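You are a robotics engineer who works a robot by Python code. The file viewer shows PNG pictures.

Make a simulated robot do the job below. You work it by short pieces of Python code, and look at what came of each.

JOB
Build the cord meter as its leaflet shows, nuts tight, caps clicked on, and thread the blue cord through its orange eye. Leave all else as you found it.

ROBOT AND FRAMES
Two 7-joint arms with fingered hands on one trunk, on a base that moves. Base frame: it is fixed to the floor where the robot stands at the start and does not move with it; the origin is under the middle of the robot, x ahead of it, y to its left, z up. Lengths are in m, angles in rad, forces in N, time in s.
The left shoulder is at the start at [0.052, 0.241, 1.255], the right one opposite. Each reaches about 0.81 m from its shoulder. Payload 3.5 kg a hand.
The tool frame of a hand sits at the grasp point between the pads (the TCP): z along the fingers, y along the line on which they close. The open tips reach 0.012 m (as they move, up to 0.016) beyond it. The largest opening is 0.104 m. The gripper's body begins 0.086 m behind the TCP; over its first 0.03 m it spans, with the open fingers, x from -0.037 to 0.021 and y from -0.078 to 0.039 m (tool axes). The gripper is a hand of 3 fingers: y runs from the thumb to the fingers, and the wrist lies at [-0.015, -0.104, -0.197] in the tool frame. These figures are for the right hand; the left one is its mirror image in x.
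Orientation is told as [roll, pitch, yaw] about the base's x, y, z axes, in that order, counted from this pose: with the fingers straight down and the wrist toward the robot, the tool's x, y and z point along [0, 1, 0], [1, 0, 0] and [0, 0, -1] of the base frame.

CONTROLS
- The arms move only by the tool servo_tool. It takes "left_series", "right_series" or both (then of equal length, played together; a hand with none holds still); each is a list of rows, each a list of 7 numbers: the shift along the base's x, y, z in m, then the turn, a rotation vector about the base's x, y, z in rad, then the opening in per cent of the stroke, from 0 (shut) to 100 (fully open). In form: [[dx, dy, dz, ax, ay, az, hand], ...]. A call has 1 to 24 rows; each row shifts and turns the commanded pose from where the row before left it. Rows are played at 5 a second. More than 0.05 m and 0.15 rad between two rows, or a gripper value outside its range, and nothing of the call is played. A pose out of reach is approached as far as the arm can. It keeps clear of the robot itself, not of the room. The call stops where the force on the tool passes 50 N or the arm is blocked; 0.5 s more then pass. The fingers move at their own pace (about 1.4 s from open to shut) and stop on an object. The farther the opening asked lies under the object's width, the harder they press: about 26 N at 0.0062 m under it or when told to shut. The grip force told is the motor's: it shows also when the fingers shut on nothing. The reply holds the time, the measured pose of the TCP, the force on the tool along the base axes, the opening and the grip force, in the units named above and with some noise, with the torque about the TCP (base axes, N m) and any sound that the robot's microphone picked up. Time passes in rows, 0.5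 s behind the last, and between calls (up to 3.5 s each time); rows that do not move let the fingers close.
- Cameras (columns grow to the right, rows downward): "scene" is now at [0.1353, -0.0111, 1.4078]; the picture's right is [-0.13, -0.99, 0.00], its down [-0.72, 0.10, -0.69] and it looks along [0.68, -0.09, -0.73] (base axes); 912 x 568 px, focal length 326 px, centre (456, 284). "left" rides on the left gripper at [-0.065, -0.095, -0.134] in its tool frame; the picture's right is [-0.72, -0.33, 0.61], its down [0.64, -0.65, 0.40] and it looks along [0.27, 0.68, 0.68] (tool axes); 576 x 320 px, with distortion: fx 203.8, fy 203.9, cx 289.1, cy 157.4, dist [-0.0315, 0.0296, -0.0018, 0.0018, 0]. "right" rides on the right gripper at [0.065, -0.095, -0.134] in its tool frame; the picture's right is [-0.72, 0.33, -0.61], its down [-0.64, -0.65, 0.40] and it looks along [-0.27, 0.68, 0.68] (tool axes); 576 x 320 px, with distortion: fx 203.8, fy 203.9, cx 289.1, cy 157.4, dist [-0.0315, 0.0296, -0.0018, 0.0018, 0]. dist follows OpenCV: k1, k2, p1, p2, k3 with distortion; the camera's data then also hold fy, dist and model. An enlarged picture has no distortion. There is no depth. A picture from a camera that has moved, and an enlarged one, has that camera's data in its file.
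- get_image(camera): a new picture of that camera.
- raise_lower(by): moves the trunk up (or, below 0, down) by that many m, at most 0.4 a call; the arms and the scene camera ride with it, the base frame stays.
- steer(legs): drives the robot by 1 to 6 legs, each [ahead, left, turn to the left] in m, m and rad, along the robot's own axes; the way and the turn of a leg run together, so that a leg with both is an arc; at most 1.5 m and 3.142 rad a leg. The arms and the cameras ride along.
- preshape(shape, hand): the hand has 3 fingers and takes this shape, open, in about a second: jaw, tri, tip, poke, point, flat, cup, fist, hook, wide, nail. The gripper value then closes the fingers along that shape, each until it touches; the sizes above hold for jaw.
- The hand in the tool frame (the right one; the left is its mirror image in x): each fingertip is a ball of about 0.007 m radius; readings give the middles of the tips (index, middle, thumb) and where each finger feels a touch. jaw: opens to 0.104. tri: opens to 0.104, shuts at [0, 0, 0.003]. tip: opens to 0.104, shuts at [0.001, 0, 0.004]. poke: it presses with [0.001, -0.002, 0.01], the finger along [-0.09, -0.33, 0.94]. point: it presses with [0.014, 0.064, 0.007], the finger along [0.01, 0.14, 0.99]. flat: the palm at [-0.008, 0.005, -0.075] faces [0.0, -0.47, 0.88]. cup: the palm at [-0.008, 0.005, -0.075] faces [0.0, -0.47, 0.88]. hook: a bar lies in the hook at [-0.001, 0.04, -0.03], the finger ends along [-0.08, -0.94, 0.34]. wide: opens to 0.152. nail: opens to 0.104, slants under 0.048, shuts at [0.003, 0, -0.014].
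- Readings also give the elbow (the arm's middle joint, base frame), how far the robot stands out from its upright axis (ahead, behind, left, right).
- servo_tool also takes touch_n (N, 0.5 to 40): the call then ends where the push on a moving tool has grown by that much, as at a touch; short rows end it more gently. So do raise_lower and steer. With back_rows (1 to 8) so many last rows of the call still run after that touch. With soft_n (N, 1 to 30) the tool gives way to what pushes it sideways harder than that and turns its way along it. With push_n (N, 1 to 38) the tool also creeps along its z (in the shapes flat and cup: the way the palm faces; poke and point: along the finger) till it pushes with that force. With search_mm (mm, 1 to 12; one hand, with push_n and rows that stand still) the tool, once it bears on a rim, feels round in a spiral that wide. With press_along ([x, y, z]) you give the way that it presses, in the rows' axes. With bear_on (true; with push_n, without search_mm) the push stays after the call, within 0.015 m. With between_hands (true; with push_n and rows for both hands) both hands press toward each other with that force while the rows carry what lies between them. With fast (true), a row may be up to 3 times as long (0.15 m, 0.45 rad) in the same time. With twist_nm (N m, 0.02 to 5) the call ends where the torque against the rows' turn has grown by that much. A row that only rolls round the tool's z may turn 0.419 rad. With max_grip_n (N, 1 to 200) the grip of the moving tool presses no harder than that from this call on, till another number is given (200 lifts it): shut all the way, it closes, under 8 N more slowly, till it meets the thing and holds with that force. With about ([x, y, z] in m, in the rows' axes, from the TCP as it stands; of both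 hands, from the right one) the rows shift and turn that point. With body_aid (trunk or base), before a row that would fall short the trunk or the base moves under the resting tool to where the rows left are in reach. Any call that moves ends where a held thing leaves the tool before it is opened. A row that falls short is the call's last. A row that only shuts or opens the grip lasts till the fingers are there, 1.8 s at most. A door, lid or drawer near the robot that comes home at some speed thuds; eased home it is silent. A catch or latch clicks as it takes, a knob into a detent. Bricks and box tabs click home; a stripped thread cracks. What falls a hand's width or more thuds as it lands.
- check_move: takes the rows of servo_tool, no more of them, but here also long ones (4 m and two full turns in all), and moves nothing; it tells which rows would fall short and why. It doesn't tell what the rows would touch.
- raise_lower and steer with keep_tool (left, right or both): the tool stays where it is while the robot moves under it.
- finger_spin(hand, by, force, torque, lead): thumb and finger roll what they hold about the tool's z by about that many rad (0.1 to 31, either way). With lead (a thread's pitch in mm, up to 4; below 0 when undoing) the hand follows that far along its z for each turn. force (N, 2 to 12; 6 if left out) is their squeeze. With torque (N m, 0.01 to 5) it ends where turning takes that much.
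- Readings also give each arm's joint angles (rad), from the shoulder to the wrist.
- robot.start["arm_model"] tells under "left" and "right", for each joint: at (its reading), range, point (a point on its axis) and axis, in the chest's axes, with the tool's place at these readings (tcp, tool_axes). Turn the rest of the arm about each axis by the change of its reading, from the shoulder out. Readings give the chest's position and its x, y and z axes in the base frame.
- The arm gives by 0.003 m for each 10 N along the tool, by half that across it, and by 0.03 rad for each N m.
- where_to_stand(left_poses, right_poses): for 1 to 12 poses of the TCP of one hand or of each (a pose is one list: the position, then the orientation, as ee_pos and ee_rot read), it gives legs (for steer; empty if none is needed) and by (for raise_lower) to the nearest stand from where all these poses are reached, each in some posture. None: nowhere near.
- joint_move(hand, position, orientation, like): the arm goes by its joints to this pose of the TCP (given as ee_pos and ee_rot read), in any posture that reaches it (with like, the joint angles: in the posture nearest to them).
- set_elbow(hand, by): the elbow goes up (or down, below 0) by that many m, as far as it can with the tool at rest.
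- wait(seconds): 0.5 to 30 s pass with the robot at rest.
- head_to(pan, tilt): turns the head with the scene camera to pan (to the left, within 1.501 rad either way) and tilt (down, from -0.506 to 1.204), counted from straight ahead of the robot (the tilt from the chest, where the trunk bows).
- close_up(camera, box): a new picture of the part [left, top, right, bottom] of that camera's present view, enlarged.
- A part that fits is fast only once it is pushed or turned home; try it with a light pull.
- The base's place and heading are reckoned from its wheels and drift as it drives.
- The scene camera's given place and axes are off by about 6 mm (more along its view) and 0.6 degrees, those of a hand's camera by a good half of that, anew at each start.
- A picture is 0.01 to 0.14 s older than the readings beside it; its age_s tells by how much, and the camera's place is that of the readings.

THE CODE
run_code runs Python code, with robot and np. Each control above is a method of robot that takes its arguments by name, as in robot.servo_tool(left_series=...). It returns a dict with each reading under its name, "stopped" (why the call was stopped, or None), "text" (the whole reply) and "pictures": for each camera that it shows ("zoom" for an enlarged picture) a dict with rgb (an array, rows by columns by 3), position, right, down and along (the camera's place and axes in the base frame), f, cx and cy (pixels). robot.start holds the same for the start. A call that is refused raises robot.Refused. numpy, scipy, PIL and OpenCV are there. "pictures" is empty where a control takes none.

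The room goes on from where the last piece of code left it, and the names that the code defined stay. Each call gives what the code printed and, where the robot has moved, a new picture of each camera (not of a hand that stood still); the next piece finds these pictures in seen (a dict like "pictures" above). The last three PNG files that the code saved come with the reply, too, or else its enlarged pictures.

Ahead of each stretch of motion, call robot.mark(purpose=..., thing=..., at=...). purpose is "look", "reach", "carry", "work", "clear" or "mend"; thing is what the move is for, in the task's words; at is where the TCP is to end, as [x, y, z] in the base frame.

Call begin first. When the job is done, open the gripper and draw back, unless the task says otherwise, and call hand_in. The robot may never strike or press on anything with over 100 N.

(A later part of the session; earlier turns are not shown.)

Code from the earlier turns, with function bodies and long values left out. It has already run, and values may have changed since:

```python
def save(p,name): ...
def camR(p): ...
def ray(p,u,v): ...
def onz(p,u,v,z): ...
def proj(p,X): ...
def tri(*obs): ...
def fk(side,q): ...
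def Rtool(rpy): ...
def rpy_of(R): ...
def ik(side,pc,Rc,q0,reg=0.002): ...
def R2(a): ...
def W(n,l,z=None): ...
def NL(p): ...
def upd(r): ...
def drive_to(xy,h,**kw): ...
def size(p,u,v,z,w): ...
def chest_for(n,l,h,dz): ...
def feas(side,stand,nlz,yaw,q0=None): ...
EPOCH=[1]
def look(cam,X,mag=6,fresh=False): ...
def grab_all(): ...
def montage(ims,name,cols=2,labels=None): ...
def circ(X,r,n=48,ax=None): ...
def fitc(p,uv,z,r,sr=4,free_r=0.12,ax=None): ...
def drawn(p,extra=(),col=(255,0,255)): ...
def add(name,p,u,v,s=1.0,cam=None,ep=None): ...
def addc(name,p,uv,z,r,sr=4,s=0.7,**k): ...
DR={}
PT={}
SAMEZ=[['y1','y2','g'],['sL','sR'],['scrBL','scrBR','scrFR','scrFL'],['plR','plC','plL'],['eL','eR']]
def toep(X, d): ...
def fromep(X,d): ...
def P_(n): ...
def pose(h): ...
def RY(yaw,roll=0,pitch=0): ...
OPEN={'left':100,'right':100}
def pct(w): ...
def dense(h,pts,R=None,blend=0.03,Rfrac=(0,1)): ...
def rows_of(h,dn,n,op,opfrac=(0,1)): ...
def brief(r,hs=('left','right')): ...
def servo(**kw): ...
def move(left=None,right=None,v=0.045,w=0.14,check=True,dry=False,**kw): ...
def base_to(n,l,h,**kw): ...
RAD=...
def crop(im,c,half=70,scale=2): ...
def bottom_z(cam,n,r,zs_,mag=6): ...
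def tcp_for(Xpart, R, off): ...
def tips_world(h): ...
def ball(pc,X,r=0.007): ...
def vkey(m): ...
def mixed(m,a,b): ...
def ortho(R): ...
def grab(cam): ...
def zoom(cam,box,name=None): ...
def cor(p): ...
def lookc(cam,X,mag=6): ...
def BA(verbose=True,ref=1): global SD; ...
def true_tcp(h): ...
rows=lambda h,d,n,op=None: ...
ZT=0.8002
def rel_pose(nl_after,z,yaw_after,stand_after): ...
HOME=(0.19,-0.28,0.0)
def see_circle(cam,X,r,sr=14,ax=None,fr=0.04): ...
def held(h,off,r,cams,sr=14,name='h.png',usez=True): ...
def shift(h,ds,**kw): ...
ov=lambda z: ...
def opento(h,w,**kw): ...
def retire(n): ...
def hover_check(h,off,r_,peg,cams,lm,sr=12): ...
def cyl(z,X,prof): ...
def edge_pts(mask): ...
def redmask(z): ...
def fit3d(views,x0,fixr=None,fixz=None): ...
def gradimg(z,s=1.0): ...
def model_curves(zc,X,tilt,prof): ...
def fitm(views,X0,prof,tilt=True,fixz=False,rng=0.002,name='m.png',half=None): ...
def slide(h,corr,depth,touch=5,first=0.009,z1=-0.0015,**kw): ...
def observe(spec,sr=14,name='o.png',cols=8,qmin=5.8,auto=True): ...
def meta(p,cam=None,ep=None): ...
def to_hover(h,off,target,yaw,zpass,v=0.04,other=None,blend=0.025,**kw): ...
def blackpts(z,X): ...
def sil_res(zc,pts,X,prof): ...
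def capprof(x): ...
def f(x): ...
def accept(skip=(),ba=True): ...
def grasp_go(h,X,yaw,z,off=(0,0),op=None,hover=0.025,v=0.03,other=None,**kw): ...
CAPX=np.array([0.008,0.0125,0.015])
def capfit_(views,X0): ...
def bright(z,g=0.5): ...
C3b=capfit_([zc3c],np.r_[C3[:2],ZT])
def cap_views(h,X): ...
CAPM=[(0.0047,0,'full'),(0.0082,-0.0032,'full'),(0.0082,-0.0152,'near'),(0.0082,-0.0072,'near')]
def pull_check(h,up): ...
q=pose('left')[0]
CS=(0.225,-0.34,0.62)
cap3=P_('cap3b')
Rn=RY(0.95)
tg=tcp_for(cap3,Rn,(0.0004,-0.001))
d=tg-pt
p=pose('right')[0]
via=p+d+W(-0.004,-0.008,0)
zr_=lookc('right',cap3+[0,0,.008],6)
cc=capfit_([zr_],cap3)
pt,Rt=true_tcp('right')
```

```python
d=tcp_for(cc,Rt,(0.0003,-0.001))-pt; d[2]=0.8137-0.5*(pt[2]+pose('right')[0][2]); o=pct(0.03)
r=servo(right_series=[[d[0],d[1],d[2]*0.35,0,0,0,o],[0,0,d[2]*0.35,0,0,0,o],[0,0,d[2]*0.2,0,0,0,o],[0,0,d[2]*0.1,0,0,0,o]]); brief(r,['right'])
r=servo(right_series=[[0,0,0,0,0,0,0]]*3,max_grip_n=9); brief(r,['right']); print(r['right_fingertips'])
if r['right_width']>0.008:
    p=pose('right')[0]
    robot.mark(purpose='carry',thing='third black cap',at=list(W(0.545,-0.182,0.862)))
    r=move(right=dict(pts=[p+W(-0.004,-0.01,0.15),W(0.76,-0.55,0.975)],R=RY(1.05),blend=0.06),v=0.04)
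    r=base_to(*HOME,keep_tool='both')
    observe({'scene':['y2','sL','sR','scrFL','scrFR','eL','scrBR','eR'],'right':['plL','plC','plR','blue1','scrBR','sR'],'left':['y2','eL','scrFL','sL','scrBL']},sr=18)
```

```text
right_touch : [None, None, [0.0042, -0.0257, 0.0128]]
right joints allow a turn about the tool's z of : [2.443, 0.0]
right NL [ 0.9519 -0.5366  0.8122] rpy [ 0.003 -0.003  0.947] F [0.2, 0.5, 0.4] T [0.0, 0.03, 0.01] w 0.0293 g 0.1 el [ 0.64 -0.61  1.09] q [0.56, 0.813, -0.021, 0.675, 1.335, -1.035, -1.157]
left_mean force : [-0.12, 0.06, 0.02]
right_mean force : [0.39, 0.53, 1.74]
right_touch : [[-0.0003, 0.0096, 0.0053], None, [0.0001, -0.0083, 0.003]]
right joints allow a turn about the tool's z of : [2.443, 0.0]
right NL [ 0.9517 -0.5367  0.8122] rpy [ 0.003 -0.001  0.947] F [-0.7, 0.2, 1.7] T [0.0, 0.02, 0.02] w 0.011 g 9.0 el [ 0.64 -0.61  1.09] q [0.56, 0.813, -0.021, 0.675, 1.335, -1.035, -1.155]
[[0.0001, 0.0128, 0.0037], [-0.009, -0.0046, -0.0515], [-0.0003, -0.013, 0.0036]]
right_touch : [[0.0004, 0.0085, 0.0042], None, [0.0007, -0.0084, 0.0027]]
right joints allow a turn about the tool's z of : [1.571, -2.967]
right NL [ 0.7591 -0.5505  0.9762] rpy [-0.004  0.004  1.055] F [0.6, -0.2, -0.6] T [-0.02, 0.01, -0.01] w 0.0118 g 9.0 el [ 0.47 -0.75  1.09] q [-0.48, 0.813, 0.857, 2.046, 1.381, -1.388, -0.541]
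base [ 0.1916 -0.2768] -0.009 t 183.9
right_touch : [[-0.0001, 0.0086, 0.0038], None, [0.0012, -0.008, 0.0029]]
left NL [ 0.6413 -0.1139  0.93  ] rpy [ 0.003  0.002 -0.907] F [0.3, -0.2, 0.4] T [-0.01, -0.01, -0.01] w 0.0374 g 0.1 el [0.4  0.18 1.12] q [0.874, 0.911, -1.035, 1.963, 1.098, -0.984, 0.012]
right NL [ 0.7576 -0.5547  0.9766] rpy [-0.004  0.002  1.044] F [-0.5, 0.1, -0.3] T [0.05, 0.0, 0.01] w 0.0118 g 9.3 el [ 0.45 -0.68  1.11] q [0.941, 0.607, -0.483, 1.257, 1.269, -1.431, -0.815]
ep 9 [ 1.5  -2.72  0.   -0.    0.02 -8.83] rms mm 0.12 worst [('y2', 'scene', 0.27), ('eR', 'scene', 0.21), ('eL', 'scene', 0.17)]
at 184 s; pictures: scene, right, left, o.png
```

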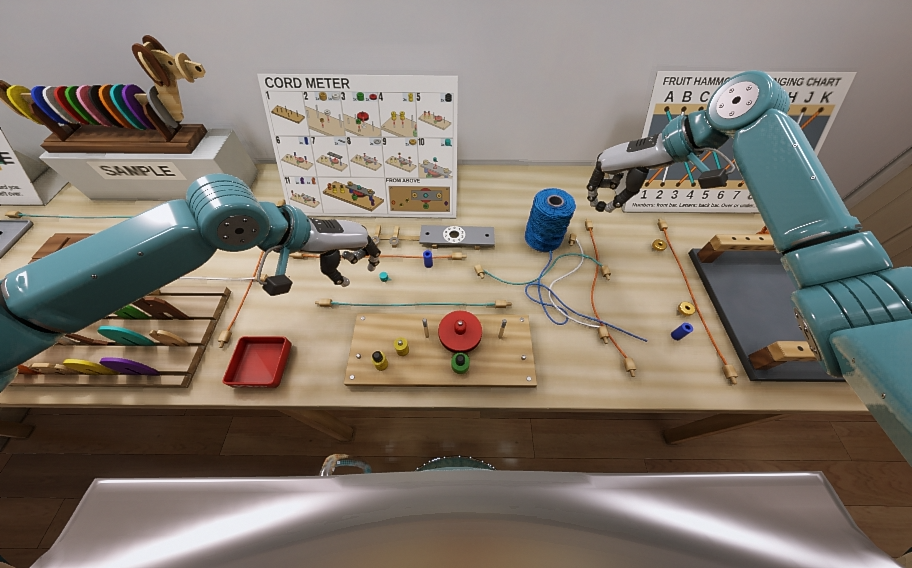

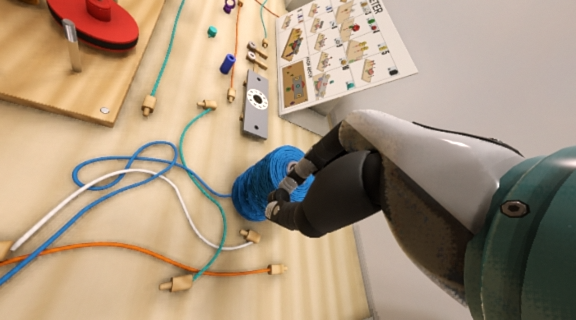

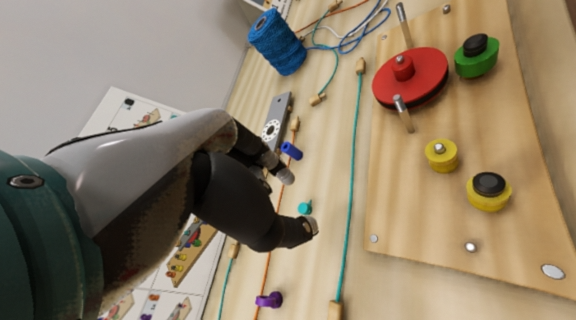

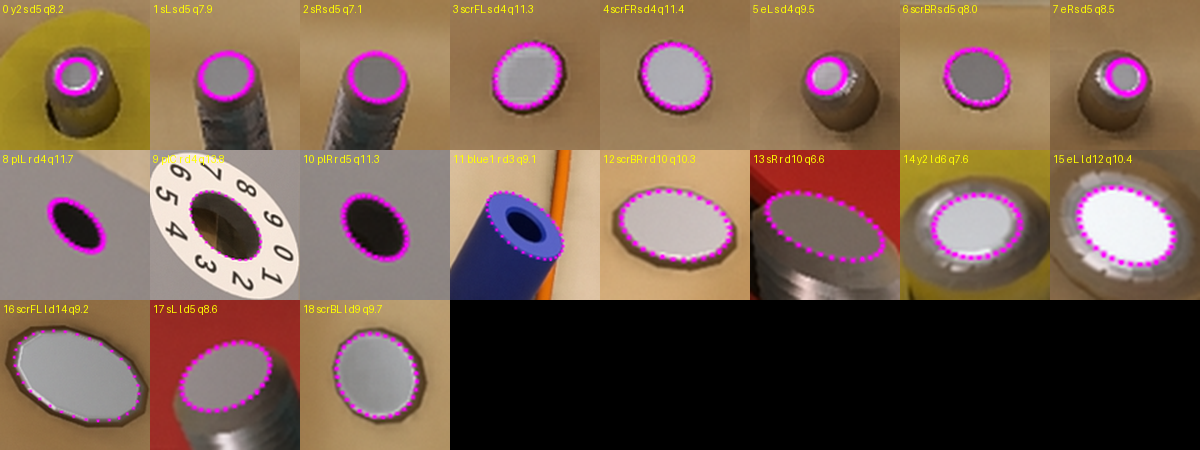

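```python
offc=np.array([0.0005,0.0,0.8128-(ZT+0.0155)])
pt,_=true_tcp('right'); Rn=RY(1.45); p=pose('right')[0]; d=P_('y2')+[0,0,0.015+0.004]-Rn@offc-pt
via=p+d; via[2]=0.925
r=move(right=dict(pts=[W(0.57,-0.40,0.95),via,p+d],R=Rn,Rfrac=(0,0.7),blend=0.04),left=dict(pts=[W(0.745,-0.185,0.90)],R=RY(-1.05)),v=0.04)
observe({'scene':['scrFL','scrFR','eL','scrBL'],'right':['scrFL','eL','scrBL','sL'],'left':['blue1','plR','plL','scrBL','scrBR','teal']},sr=12)
pt,Rt=true_tcp('right'); Xg=pt+Rt@offc; vb=[bright(v) for v in cap_views('right',Xg)[:2]]
Xc,up=fitm(vb,Xg,CAPM,rng=0.0021,tilt=False); print('err',NL(P_('y2')-(Xc-up*0.015)),Rt.T@(Xc-pt))
Xc,up=fitm(vb,Xc,CAPM,rng=0.0007,tilt=True); print('err',NL(P_('y2')-(Xc-up*0.015)),Rt.T@(Xc-pt))
```

```text
right_touch : [[0.0009, 0.0101, 0.0039], None, [0.0008, -0.0066, 0.0029]]
left joints allow a turn about the tool's z of : [0.873, -2.618]
right joints allow a turn about the tool's z of : [1.047, -1.571]
left NL [ 0.7441 -0.1859  0.899 ] rpy [ 0.001  0.    -1.049] F [0.7, -0.1, -0.3] T [0.04, -0.01, 0.02] w 0.0374 g 0.0 el [0.48 0.08 1.11] q [1.04, 0.48, -1.084, 1.328, 1.244, -0.984, -0.405]
right NL [ 0.5446 -0.1844  0.8703] rpy [ 0.002 -0.004  1.45 ] F [1.0, -0.1, -0.2] T [-0.03, 0.0, 0.02] w 0.0103 g 9.0 el [ 0.41 -0.53  1.01] q [0.641, 0.101, -1.023, 1.688, 0.761, -1.26, -0.346]
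ep 9 [ 1.51 -2.68  0.01 -0.02  0.03 -8.9 ] rms mm 0.13 worst [('eL', 'right', 0.36), ('y2', 'scene', 0.27), ('eR', 'scene', 0.21)]
fit NL [ 0.5439 -0.1833  0.8759] axis NL [0. 0. 1.] q 4.92
err [ 0.001  -0.0006 -0.004 ] [ 0.0007  0.0008 -0.004 ]
fit NL [ 0.5447 -0.1828  0.8751] axis NL [0.0377 0.036  0.9986] q 5.11
err [ 0.0007 -0.0005 -0.0031] [-0.0001  0.0013 -0.0031]
at 188 s; pictures: scene, right, left, o.png, m.png
```

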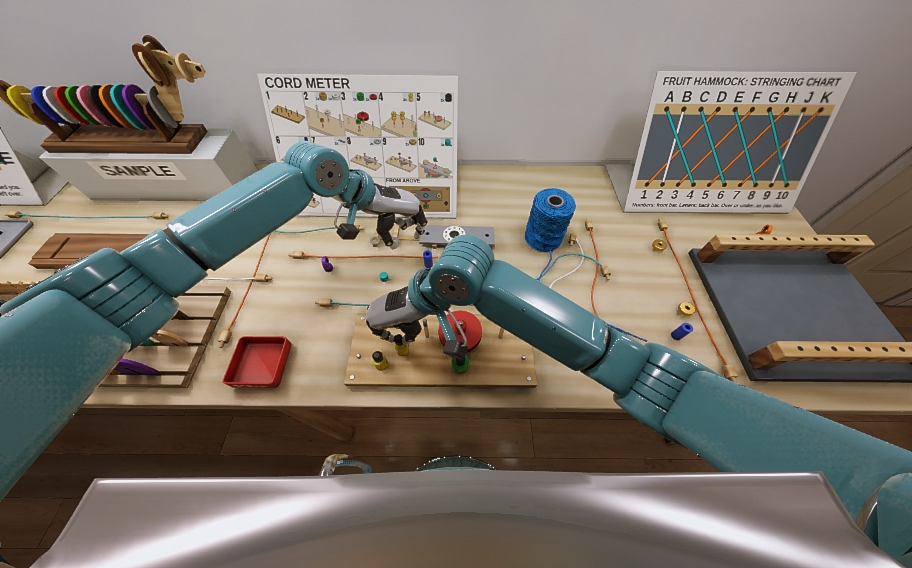

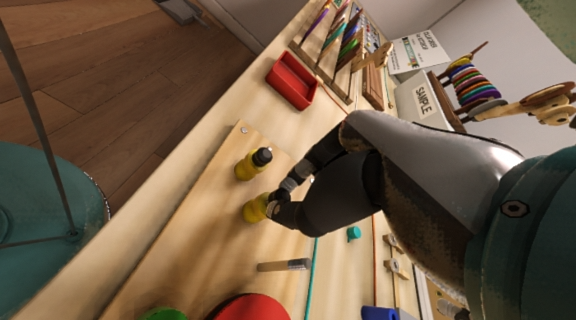

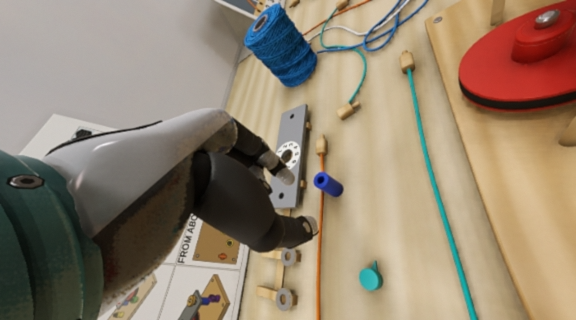

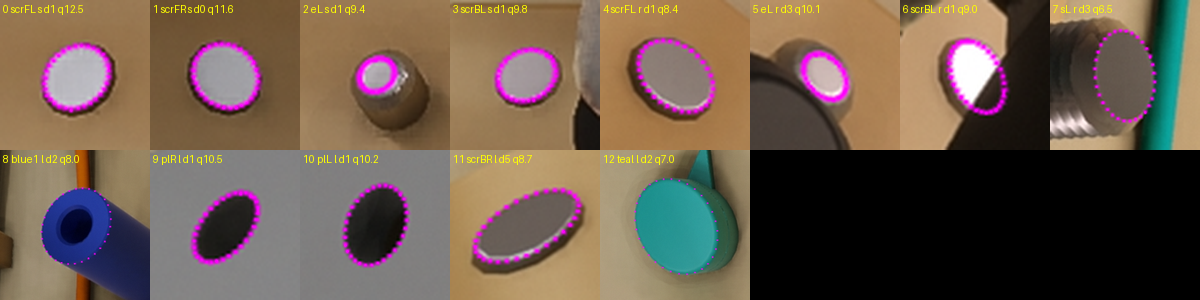

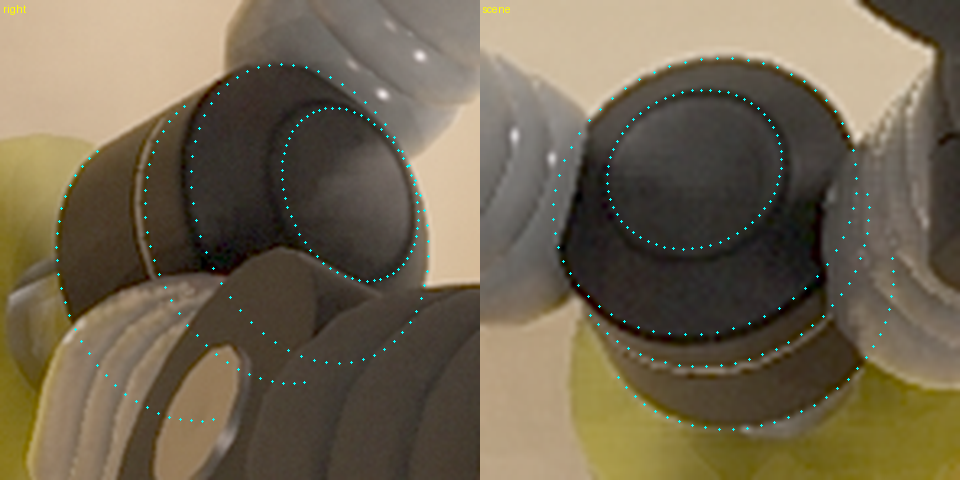

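```python
robot.mark(purpose='work',thing='third black cap',at=list(pose('right')[0]+W(0.0008,-0.0005,-0.011)))
r=servo(right_series=[list(W(0.0008,-0.0005,-0.001))+[0,0,0,0]]+rows('right',[0,0,-0.011],6),touch_n=6); brief(r,['right'])
if pose('right')[0][2]<0.8635:
    r=servo(right_series=[[0,0,0,0,0,0,0]]*6,push_n=18,max_grip_n=14); brief(r,['right'])
    if 'heard' in r: fz=pull_check('right',0.0105)
```

```text
right_touch : [[0.0003, 0.0103, 0.0043], None, [0.0006, -0.0068, 0.0034]]
right joints allow a turn about the tool's z of : [0.873, -1.571]
right NL [ 0.5457 -0.1856  0.8616] rpy [ 0.002 -0.005  1.448] F [-0.3, -1.3, 2.6] T [0.04, 0.03, 0.02] w 0.0104 g 8.9 el [ 0.41 -0.53  1.01] q [0.63, 0.103, -1.026, 1.663, 0.759, -1.232, -0.365]
left_mean force : [0.11, 0.16, 0.04]
right_mean force : [-0.62, -2.7, 12.47]
right_touch : [[0.0006, 0.0084, 0.0053], None, [0.0011, -0.0087, 0.0033]]
right joints allow a turn about the tool's z of : [1.047, -1.571]
heard : snap
right NL [ 0.5454 -0.1829  0.8566] rpy [-0.001 -0.012  1.446] F [-0.3, -2.9, 17.7] T [0.05, 0.01, -0.05] w 0.0117 g 13.9 el [ 0.41 -0.53  1.01] q [0.625, 0.101, -1.031, 1.648, 0.754, -1.21, -0.375]
left_mean force : [-0.01, -0.21, 0.11]
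right_mean force : [0.09, 0.15, -1.75]
right_touch : [[0.0002, 0.0076, 0.0026], None, [0.0008, -0.0084, 0.0018]]
right joints allow a turn about the tool's z of : [1.047, -1.571]
right NL [ 0.5466 -0.1843  0.8572] rpy [-0.007 -0.004  1.446] F [-0.9, -0.8, -1.5] T [0.04, 0.01, 0.02] w 0.0109 g 14.2 el [ 0.41 -0.53  1.01] q [0.627, 0.101, -1.033, 1.658, 0.747, -1.223, -0.365]
at 192 s; pictures: scene, right
```

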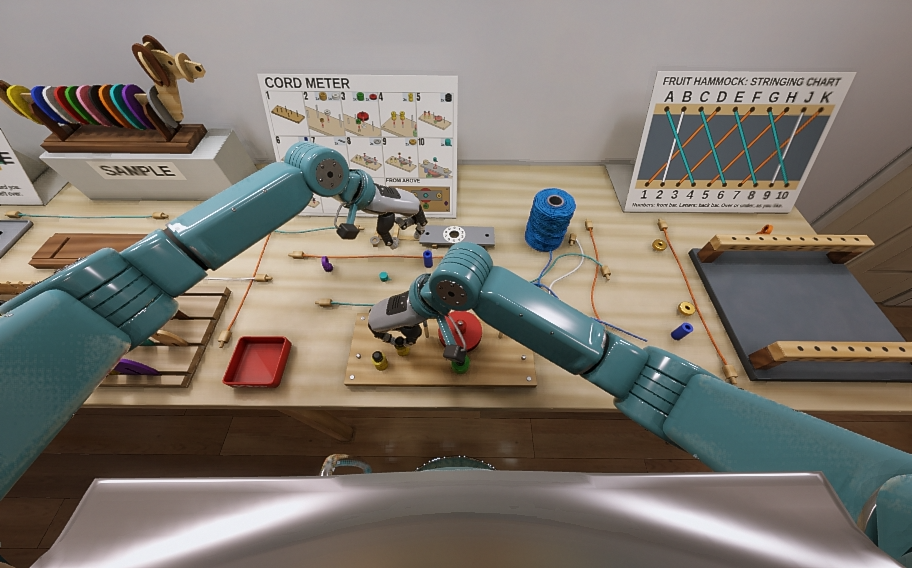

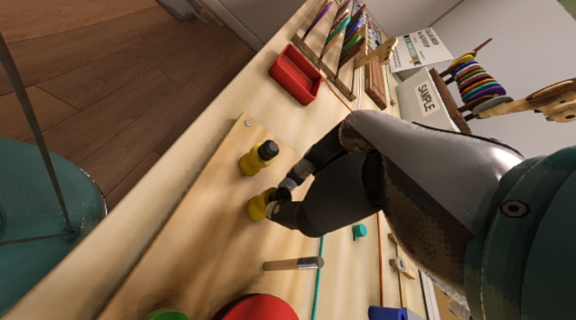

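```python
grab('scene'); s=see_circle('scene',W(0.577,-0.722,0.8398),0.0099,20); PT['blue2']=fromep(onz(s[0],*s[1],P_('blue1')[2]),DR[EPOCH[0]]); RAD['blue2']=0.0099; print(NL(P_('blue2')),NL(P_('blue1')),s[2:4])
p=pose('right')[0]
robot.mark(purpose='clear',thing='third black cap',at=list(p+[0,0,0.03]))
r=servo(right_series=[[0,0,0,0,0,0,pct(0.026)],[0,0,0.01,0,0,0,pct(0.026)],[0,0,0.025,0,0,0,pct(0.026)]])
b2=P_('blue2'); b1=P_('blue1'); q=pose('left')[0]; pl,_=true_tcp('left'); Rl=RY(-0.7); tg=tcp_for(b1,Rl,(-0.0003,-0.001)); tg[2]=0.862; dl=tg-pl
robot.mark(purpose='reach',thing='blue spacers',at=list(b2+[0,0,0.025]))
r=move(right=dict(pts=[p+W(0,-0.02,0.08),np.r_[b2[:2]+W(0,0.03),0.925],b2+[0,0,0.025]],R=RY(0.6),op=pct(0.036),Rfrac=(0.15,0.9),blend=0.04),left=dict(pts=[q+[dl[0],dl[1],-0.012],q+dl],R=Rl,op=pct(0.036),blend=0.015))
observe({'scene':['scrFL','scrFR','eL','sL','sR','blue2'],'right':['blue2','scrBR','eR','sR'],'left':['blue1','plR','plL','scrBL','scrBR','teal','sL']},sr=16)
for h,n in(('right','blue2'),('left','blue1')): pt,Rt=true_tcp(h); print(n,NL(P_(n)),Rt.T@(P_(n)-pt))
```

```text
[ 0.5719 -0.7184  0.8403] [ 0.7549 -0.2248  0.8403] (np.float64(0.009961797708908201), np.float64(8.592739661770537))
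left joints allow a turn about the tool's z of : [0.873, -1.92]
right joints allow a turn about the tool's z of : [4.712, -2.618]
left NL [ 0.7551 -0.2247  0.862 ] rpy [-0.002  0.001 -0.706] F [-0.1, 0.1, -0.4] T [0.0, 0.04, 0.0] w 0.0374 g 0.1 el [0.48 0.04 1.09] q [0.974, 0.354, -1.112, 1.3, 0.836, -0.911, 0.133]
right NL [ 0.571  -0.719   0.8643] rpy [0.003 0.002 0.604] F [-0.7, 0.0, -0.1] T [0.02, 0.0, 0.03] w 0.0364 g 0.0 el [ 0.22 -0.79  1.13] q [-0.251, 1.121, 0.089, 1.733, 1.499, -0.841, -0.686]
ep 9 [ 1.5  -2.78 -0.02 -0.01  0.06 -9.01] rms mm 0.12 worst [('eL', 'right', 0.36), ('y2', 'scene', 0.27), ('eR', 'scene', 0.22)]
blue2 [ 0.5725 -0.7194  0.8392] [-0.0012  0.0014  0.0261]
blue1 [ 0.7548 -0.2249  0.8403] [-0.0003 -0.0006  0.022 ]
at 198 s; pictures: scene, right, left, o.png
```

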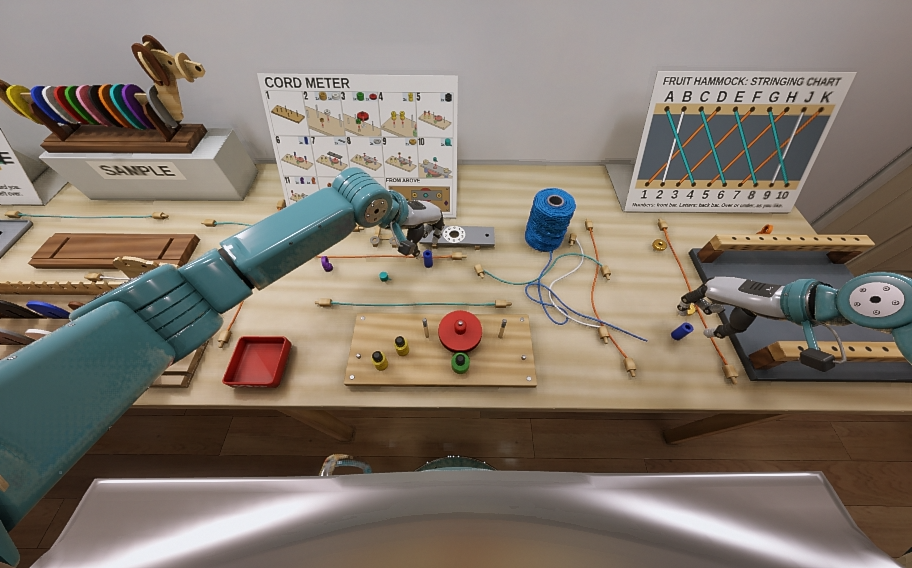

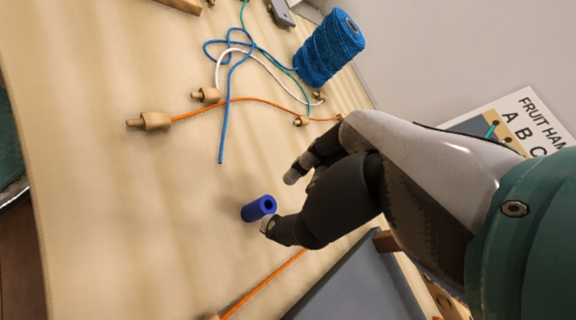

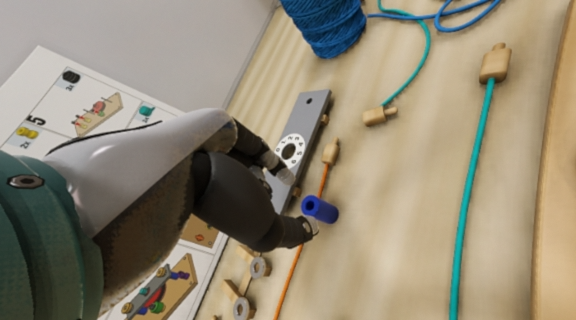

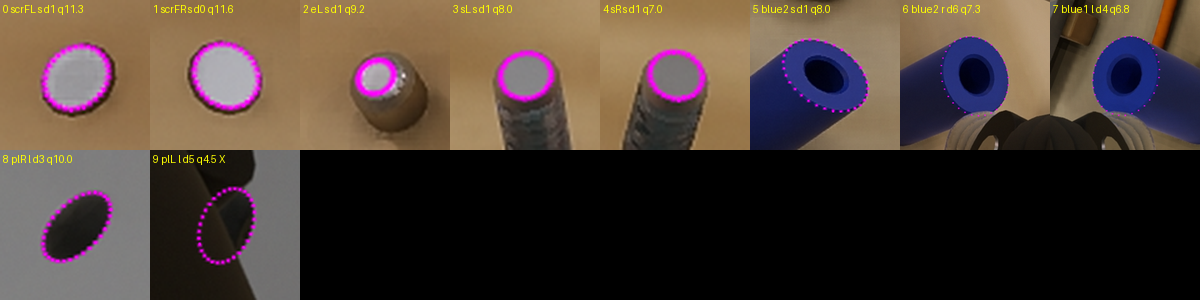

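```python
SAMEZ.append(['blue1','blue2']); BA()
def down_rows(d,o): return [[d[0],d[1],d[2]*0.35,0,0,0,o],[0,0,d[2]*0.35,0,0,0,o],[0,0,d[2]*0.2,0,0,0,o],[0,0,d[2]*0.1,0,0,0,o]]
ser={}
for h,n,x0 in(('right','blue2',0.0002),('left','blue1',-0.0002)):
    pt,Rt=true_tcp(h); d=tcp_for(P_(n),Rt,(x0,-0.001))-pt; d[2]=P_(n)[2]-0.0025-pt[2]; print(n,NL(d)); ser[h+'_series']=down_rows(d,pct(0.032))
r=servo(**ser)
r=servo(left_series=[[0,0,0,0,0,0,0]]*3,right_series=[[0,0,0,0,0,0,0]]*3,max_grip_n=9); brief(r); print(r['left_fingertips'],r['right_fingertips'])
```

```text
ep 9 [ 1.5  -2.87 -0.03  0.01  0.07 -9.  ] rms mm 0.12 worst [('eL', 'right', 0.36), ('y2', 'scene', 0.27), ('eR', 'scene', 0.22)]
blue2 [ 0.002   0.0003 -0.0277]
blue1 [ 0.0002 -0.0003 -0.0245]
left_mean force : [-0.36, 0.02, 0.13]
left_touch : [[-0.0019, 0.0099, 0.003], None, [0.0011, -0.01, 0.0026]]
right_mean force : [-0.16, -0.02, 0.19]
right_touch : [[0.0003, 0.0091, 0.0036], None, [-0.0007, -0.0099, 0.0033]]
left joints allow a turn about the tool's z of : [0.873, -1.745]
right joints allow a turn about the tool's z of : [4.712, -2.618]
left NL [ 0.7569 -0.2263  0.8376] rpy [-0.002  0.001 -0.706] F [-0.7, 0.0, -0.8] T [-0.03, -0.02, 0.0] w 0.0176 g 9.1 el [0.48 0.03 1.07] q [0.946, 0.328, -1.121, 1.229, 0.829, -0.852, 0.098]
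right NL [ 0.5732 -0.7184  0.8364] rpy [0.003 0.002 0.604] F [0.2, 0.1, 0.6] T [0.02, 0.02, -0.01] w 0.0132 g 8.1 el [ 0.23 -0.78  1.11] q [-0.182, 1.065, 0.005, 1.662, 1.475, -0.824, -0.742]
[[-0.0008, 0.0137, 0.0044], [0.0076, -0.0045, -0.0559], [0.0002, -0.0155, 0.0018]] [[0.0012, 0.0128, 0.0041], [-0.0089, -0.0032, -0.0547], [0.0006, -0.0148, 0.0018]]
at 201 s; pictures: scene, right, left
```

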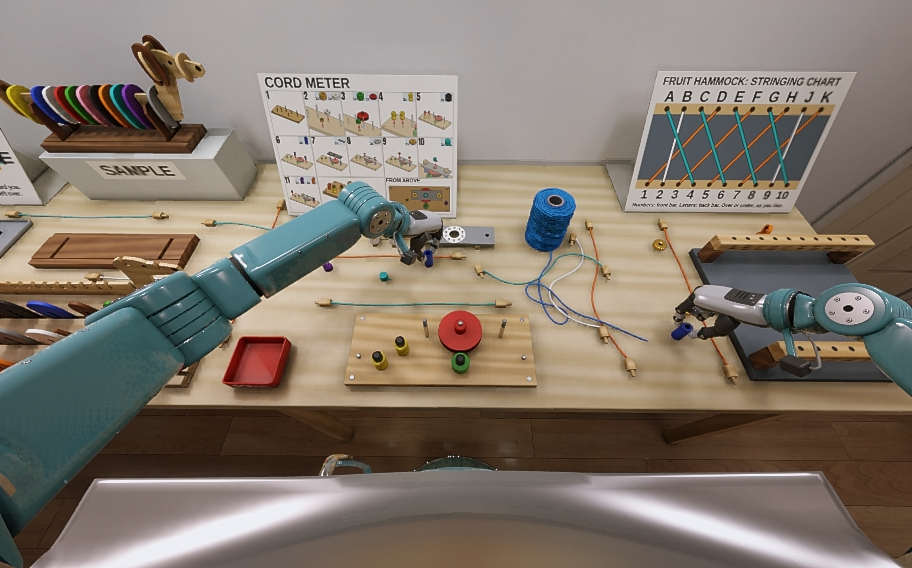

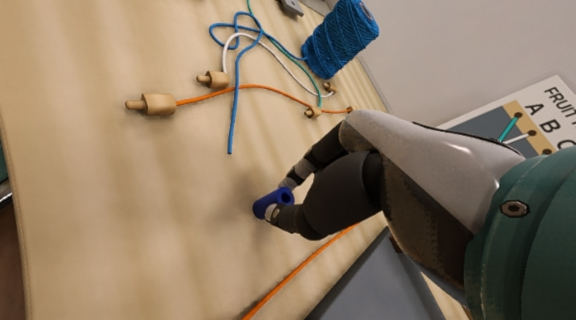

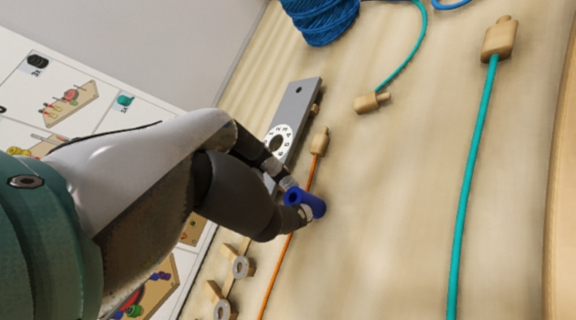

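```python
grab_all(); retire('blue1'); retire('blue2'); SAMEZ[-1]=['blue1_0','blue2_0']
offB=np.array([0.0,-0.0005,-0.0028]); sp={}
for h,peg,yaw in(('left','sL',-0.35),('right','sR',0.9)):
    pt,_=true_tcp(h); Rn=RY(yaw); p=pose(h)[0]; d=P_(peg)+[0,0,0.044]-Rn@offB-pt
    a=p+d*[0.12,0.12,0]; a[2]=0.92; b=p+d*[0.85,0.85,0]; b[2]=0.945
    sp[h]=dict(pts=[p+[0,0,0.03],a,b,p+d+[0,0,0.012],p+d],R=Rn,Rfrac=(0.1,0.85),blend=0.03)
robot.mark(purpose='carry',thing='blue spacers',at=list(P_('sR')-[0,0,0.03]))
r=move(v=0.04,**sp)
observe({'scene':['scrFL','scrFR','eL','eR','scrBL'],'right':['scrFR','eR','scrFL','scrBL','plL','teal','sL'],'left':['scrFL','eL','scrBR','eR','plR','scrBL','sR']},sr=12)
BLU=[(0.0098,0,'full'),(0.005,0,'full'),(0.01,-0.040,'near'),(0.01,(-0.039,-0.002),'side')]
RES={}
for h,peg in(('left','sL'),('right','sR')):
    pt,Rt=true_tcp(h); Xg=pt+Rt@offB
    vs=[v for v in (lookc(h,Xg-[0,0,.018],4),lookc('scene',Xg-[0,0,.02],6),lookc('left' if h=='right' else 'right',Xg-[0,0,.02],4)) if v is not None]
    X,up=fitm(vs,Xg,BLU,rng=0.0014,name=h+'.png'); RES[h]=(X,up); print(h,'err',NL(P_(peg)-(X-up*0.04)),Rt.T@(X-pt))
```

```text
left_touch : [[-0.0017, 0.0104, 0.0031], None, [0.0001, -0.0097, 0.003]]
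right_touch : [[0.0007, 0.0092, 0.0044], None, [0.001, -0.01, 0.0037]]
left joints allow a turn about the tool's z of : [4.189, -0.524]
right joints allow a turn about the tool's z of : [1.396, -3.665]
left NL [ 0.5719 -0.229   0.9271] rpy [ 0.    -0.004 -0.349] F [0.4, 0.1, -1.3] T [0.02, -0.04, -0.04] w 0.0172 g 9.0 el [0.42 0.09 1.05] q [0.756, 0.517, -1.173, 2.243, 0.302, -1.576, 0.997]
right NL [ 0.5686 -0.3673  0.9252] rpy [0.007 0.001 0.897] F [-0.2, -0.5, 0.0] T [0.02, -0.02, -0.01] w 0.0123 g 7.8 el [ 0.36 -0.67  1.02] q [0.478, 0.567, -0.714, 2.204, 0.707, -1.374, 0.098]
ep 9 [ 1.62 -2.95 -0.04 -0.02  0.06 -9.22] rms mm 0.12 worst [('eL', 'right', 0.37), ('y2', 'scene', 0.26), ('eR', 'scene', 0.23)]
fit NL [ 0.572  -0.2298  0.93  ] axis NL [ 0.0048 -0.0005  1.    ] q 6.46
left err [ 0.0006  0.0009 -0.0043] [-0.0006  0.0006 -0.0033]
fit NL [ 0.5679 -0.3682  0.9297] axis NL [0.0081 0.007  0.9999] q 5.69
right err [ 0.0013 -0.0002 -0.004 ] [ 0.     -0.001  -0.0035]
at 204 s; pictures: scene, right, left, o.png, left.png, right.png
```

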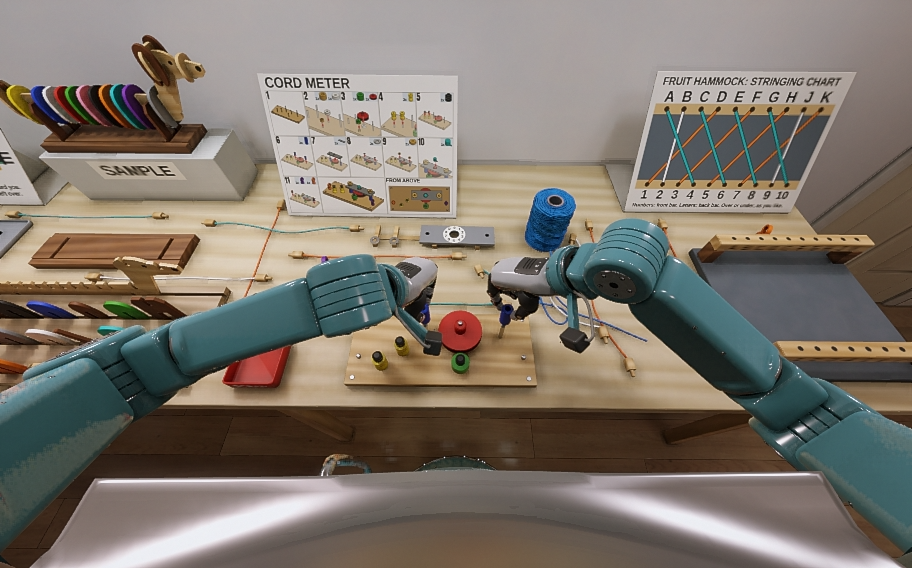

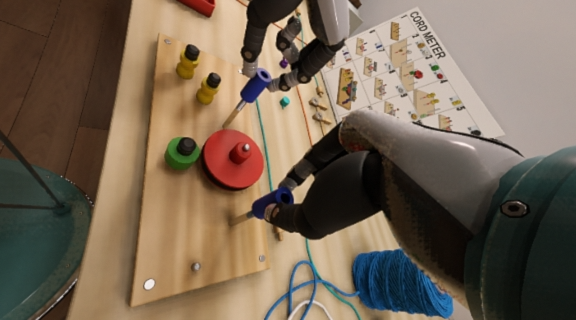

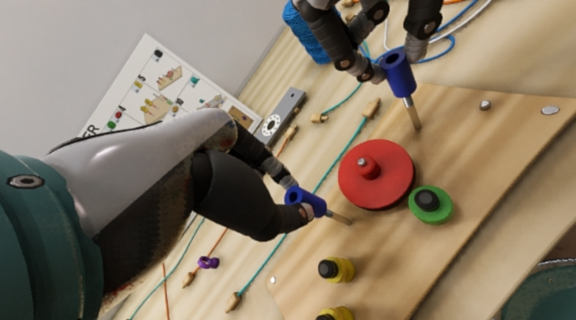

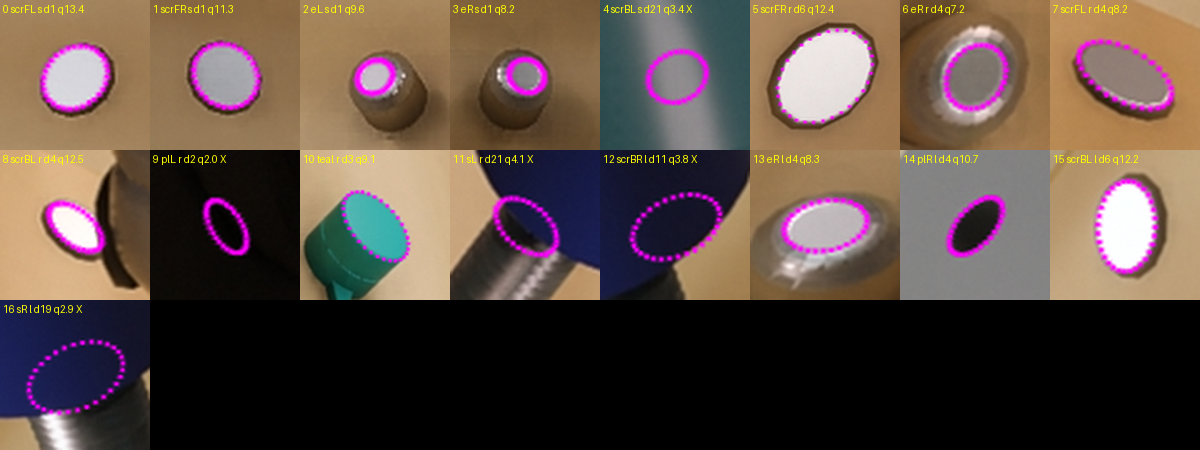

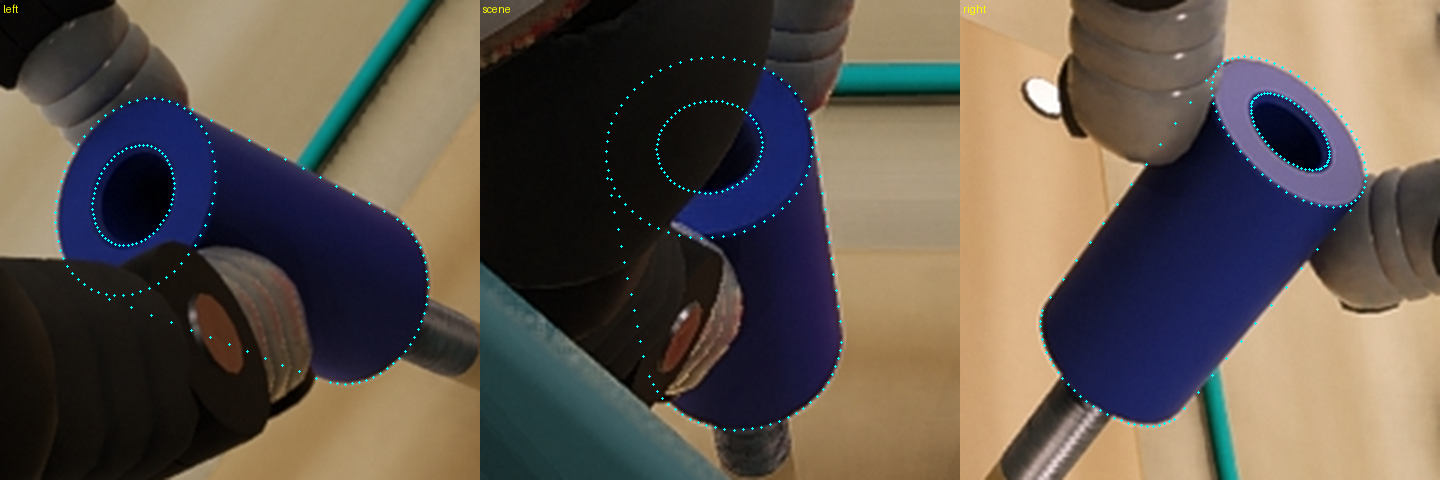

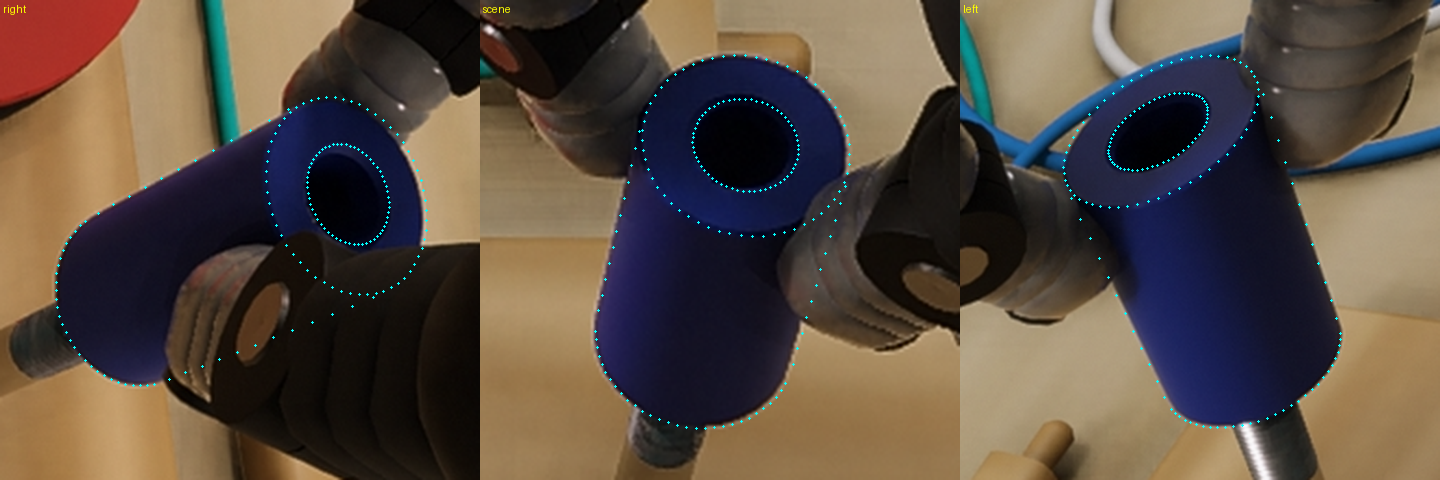

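```python
def slide_rows(h,corr,depth): return [[corr[0],corr[1],-0.001,0,0,0,OPEN[h]]]+rows(h,[0,0,-0.008],3)+rows(h,[0,0,-(depth-0.011)],int(np.ceil((depth-0.011)/0.005)))+rows(h,[0,0,-0.002],1)
r=servo(left_series=slide_rows('left',W(0.0006,0.0009),0.072),right_series=slide_rows('right',W(0.0013,-0.0002),0.072),touch_n=5); brief(r)
```

```text
left_touch : [[-0.0011, 0.01, 0.0035], None, [0.0008, -0.0087, 0.0032]]
right_touch : [[0.0016, 0.009, 0.0039], None, [0.0008, -0.0099, 0.0031]]
left joints allow a turn about the tool's z of : [4.014, -1.047]
right joints allow a turn about the tool's z of : [1.396, -3.491]
left NL [ 0.5725 -0.2277  0.8549] rpy [ 0.    -0.004 -0.349] F [1.1, 0.1, -0.7] T [-0.02, 0.01, 0.0] w 0.0167 g 8.9 el [0.39 0.09 1.03] q [0.641, 0.529, -1.236, 2.086, 0.161, -1.365, 0.998]
right NL [ 0.57   -0.367   0.8542] rpy [0.007 0.001 0.897] F [0.3, -0.4, 1.1] T [-0.03, -0.04, 0.01] w 0.0123 g 9.5 el [ 0.33 -0.67  1.01] q [0.372, 0.567, -0.766, 2.047, 0.625, -1.161, 0.003]
at 208 s; pictures: scene, right, left
```

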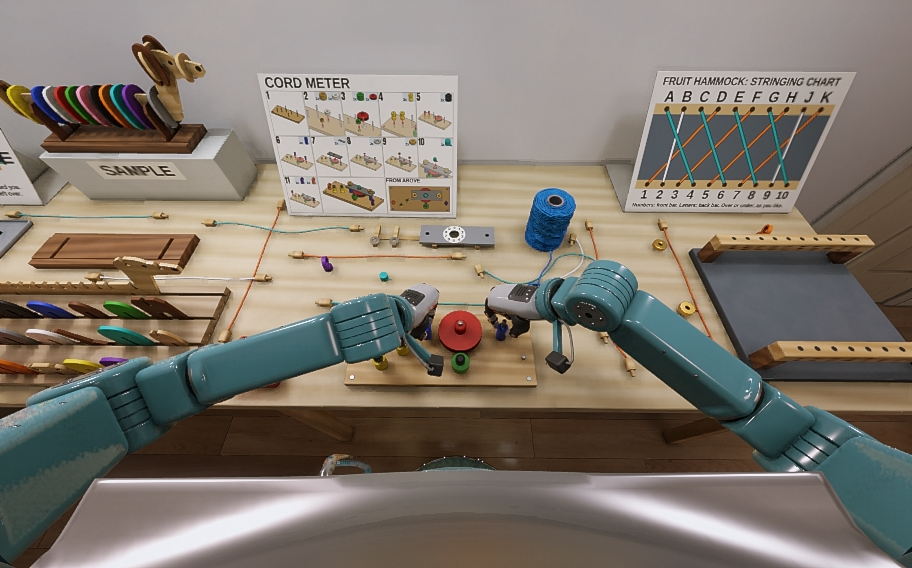

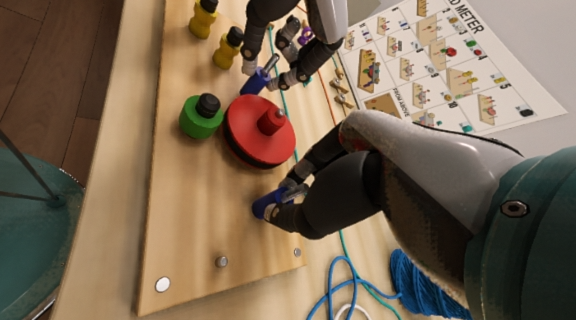

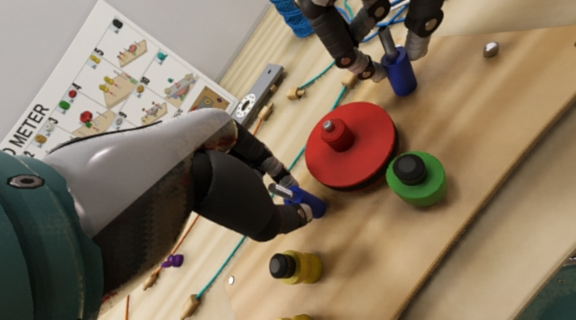

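```python
robot.mark(purpose='clear',thing='blue spacers',at=list(pose('right')[0]+[0,0,0.06]))
o=pct(0.03); rr=[[0,0,-0.001,0,0,0,0],[0,0,0,0,0,0,o],[0,0,0.012,0,0,0,o],[0,0,0.028,0,0,0,o],[0,0,0.025,0,0,0,o]]
r=servo(left_series=rr,right_series=rr); brief(r)
L,Cc,Rr=P_('plL'),P_('plC'),P_('plR'); print(NL(L),NL(Cc),NL(Rr),NL(P_('sL')),NL(P_('ax')),NL(P_('sR')),np.linalg.norm(L-Rr),np.linalg.norm(P_('sL')-P_('sR')))
u=NL(L-Rr); plyaw=-np.arctan2(u[0],u[1]); print(plyaw)
G=0.5*(L+Rr)+W(0,-0.002,0); G[2]=0.8205
move(right=dict(pts=[G+[0,0,0.06],G],R=RY(plyaw)),dry=True)
grab('scene'); z=lookc('scene',Cc+W(0,0.06,0),4.5); save(z,'a1.png'); zpl=z
```

```text
left joints allow a turn about the tool's z of : [4.189, -0.524]
right joints allow a turn about the tool's z of : [1.396, -3.665]
left NL [ 0.5719 -0.2267  0.9191] rpy [-0.001 -0.004 -0.349] F [0.6, -1.1, -0.6] T [0.02, 0.0, 0.04] w 0.031 g 0.0 el [0.42 0.09 1.04] q [0.735, 0.522, -1.175, 2.229, 0.284, -1.55, 0.99]
right NL [ 0.5684 -0.3671  0.9183] rpy [0.006 0.    0.898] F [0.2, -0.4, 0.5] T [-0.01, -0.01, 0.02] w 0.0286 g 0.1 el [ 0.36 -0.67  1.02] q [0.464, 0.571, -0.723, 2.189, 0.695, -1.347, 0.087]
[ 0.8313 -0.2214  0.8205] [ 0.8281 -0.2842  0.8206] [ 0.8239 -0.3611  0.8205] [ 0.5724 -0.2288  0.8857] [ 0.5708 -0.2918  0.8615] [ 0.5689 -0.3687  0.8857] 0.13992933238783822 0.13985059722290852
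-0.05244740546589192
10 rows every row is in reach
right fingertips at the last pose, as now bent (base frame): [[0.893, -0.115, 0.817], [0.87, -0.128, 0.868], [0.849, -0.123, 0.818]]
at 211 s; pictures: scene, right, left, a1.png
```

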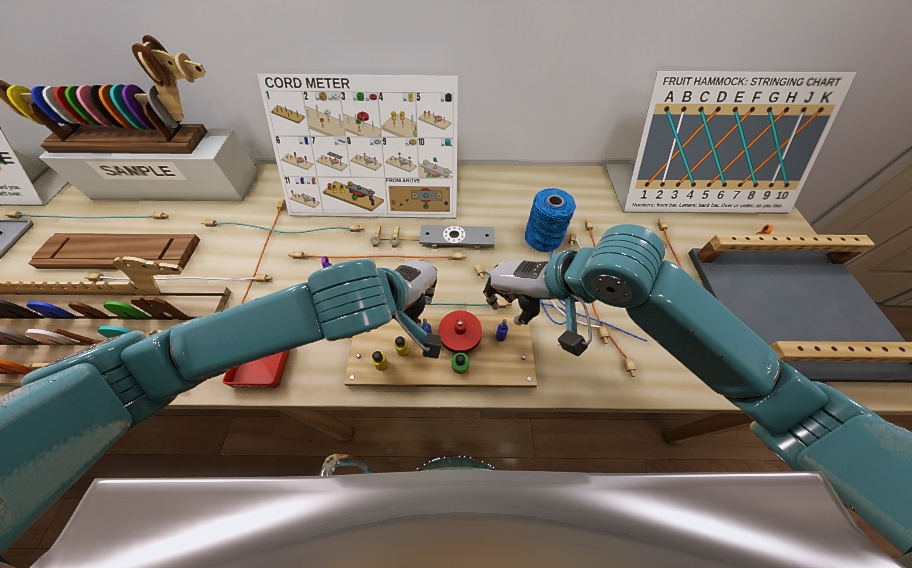

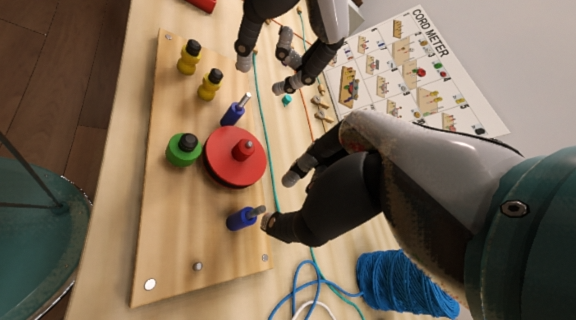

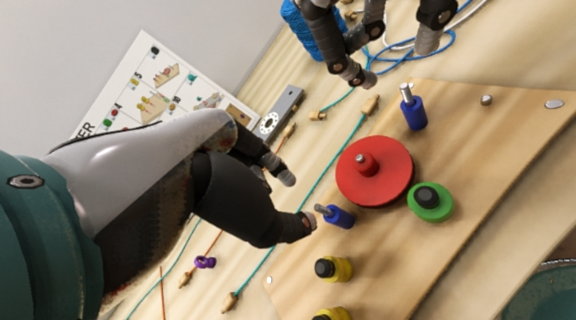

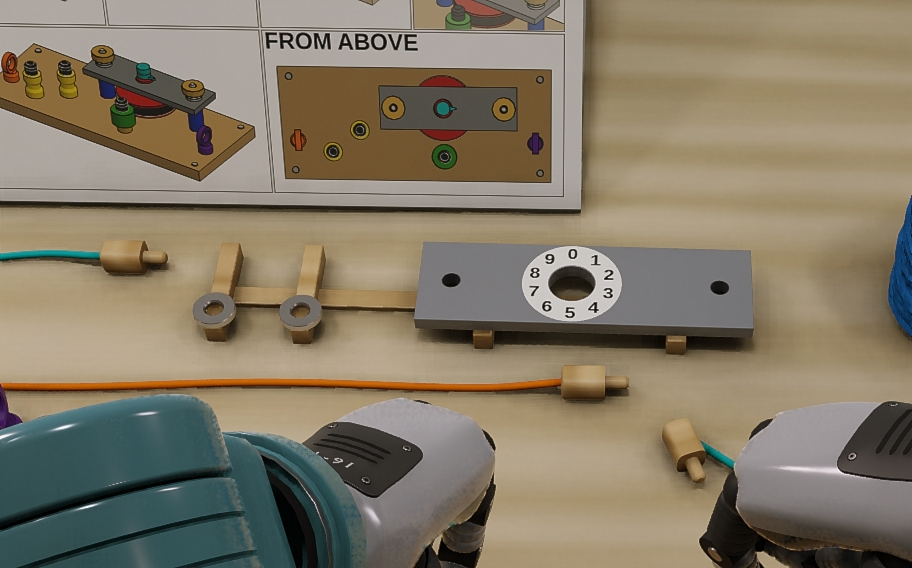

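```python
zc=cor(zpl)
for uv in((423,241.5),(751,250.5),(415,319),(753,328)): print(NL(onz(zc,*uv,0.8205)))
print('bottom edge',NL(onz(zc,753,337,0.8125)))
print('peg',NL(onz(zc,583,366,0.815)),NL(onz(zc,583,398,0.804)))
for n,uv in(('w1',(214,308)),('w2',(300,311))):
    c,rr,q=fitc(zc,uv,0.815,0.011,4); PT[n]=fromep(onz(zc,*c,0.815),DR[EPOCH[0]]); RAD[n]=0.011; print(n,NL(P_(n)),rr)
robot.mark(purpose='reach',thing='plate',at=list(G))
r=upd(robot.preshape(shape='jaw',hand='right')); OPEN['right']=100
```

```text
[ 0.8585 -0.2058  0.8205]
[ 0.8493 -0.3795  0.8205]
[ 0.8049 -0.2039  0.8205]
[ 0.7962 -0.3762  0.8205]
bottom edge [ 0.7969 -0.3771  0.8125]
peg [ 0.7773 -0.2893  0.815 ] [ 0.7655 -0.2891  0.804 ]
w1 [ 0.8187 -0.0983  0.815 ] 0.01104211320744761
w2 [ 0.815  -0.1436  0.815 ] 0.011886838646334379
at 212 s; pictures: scene, right
```

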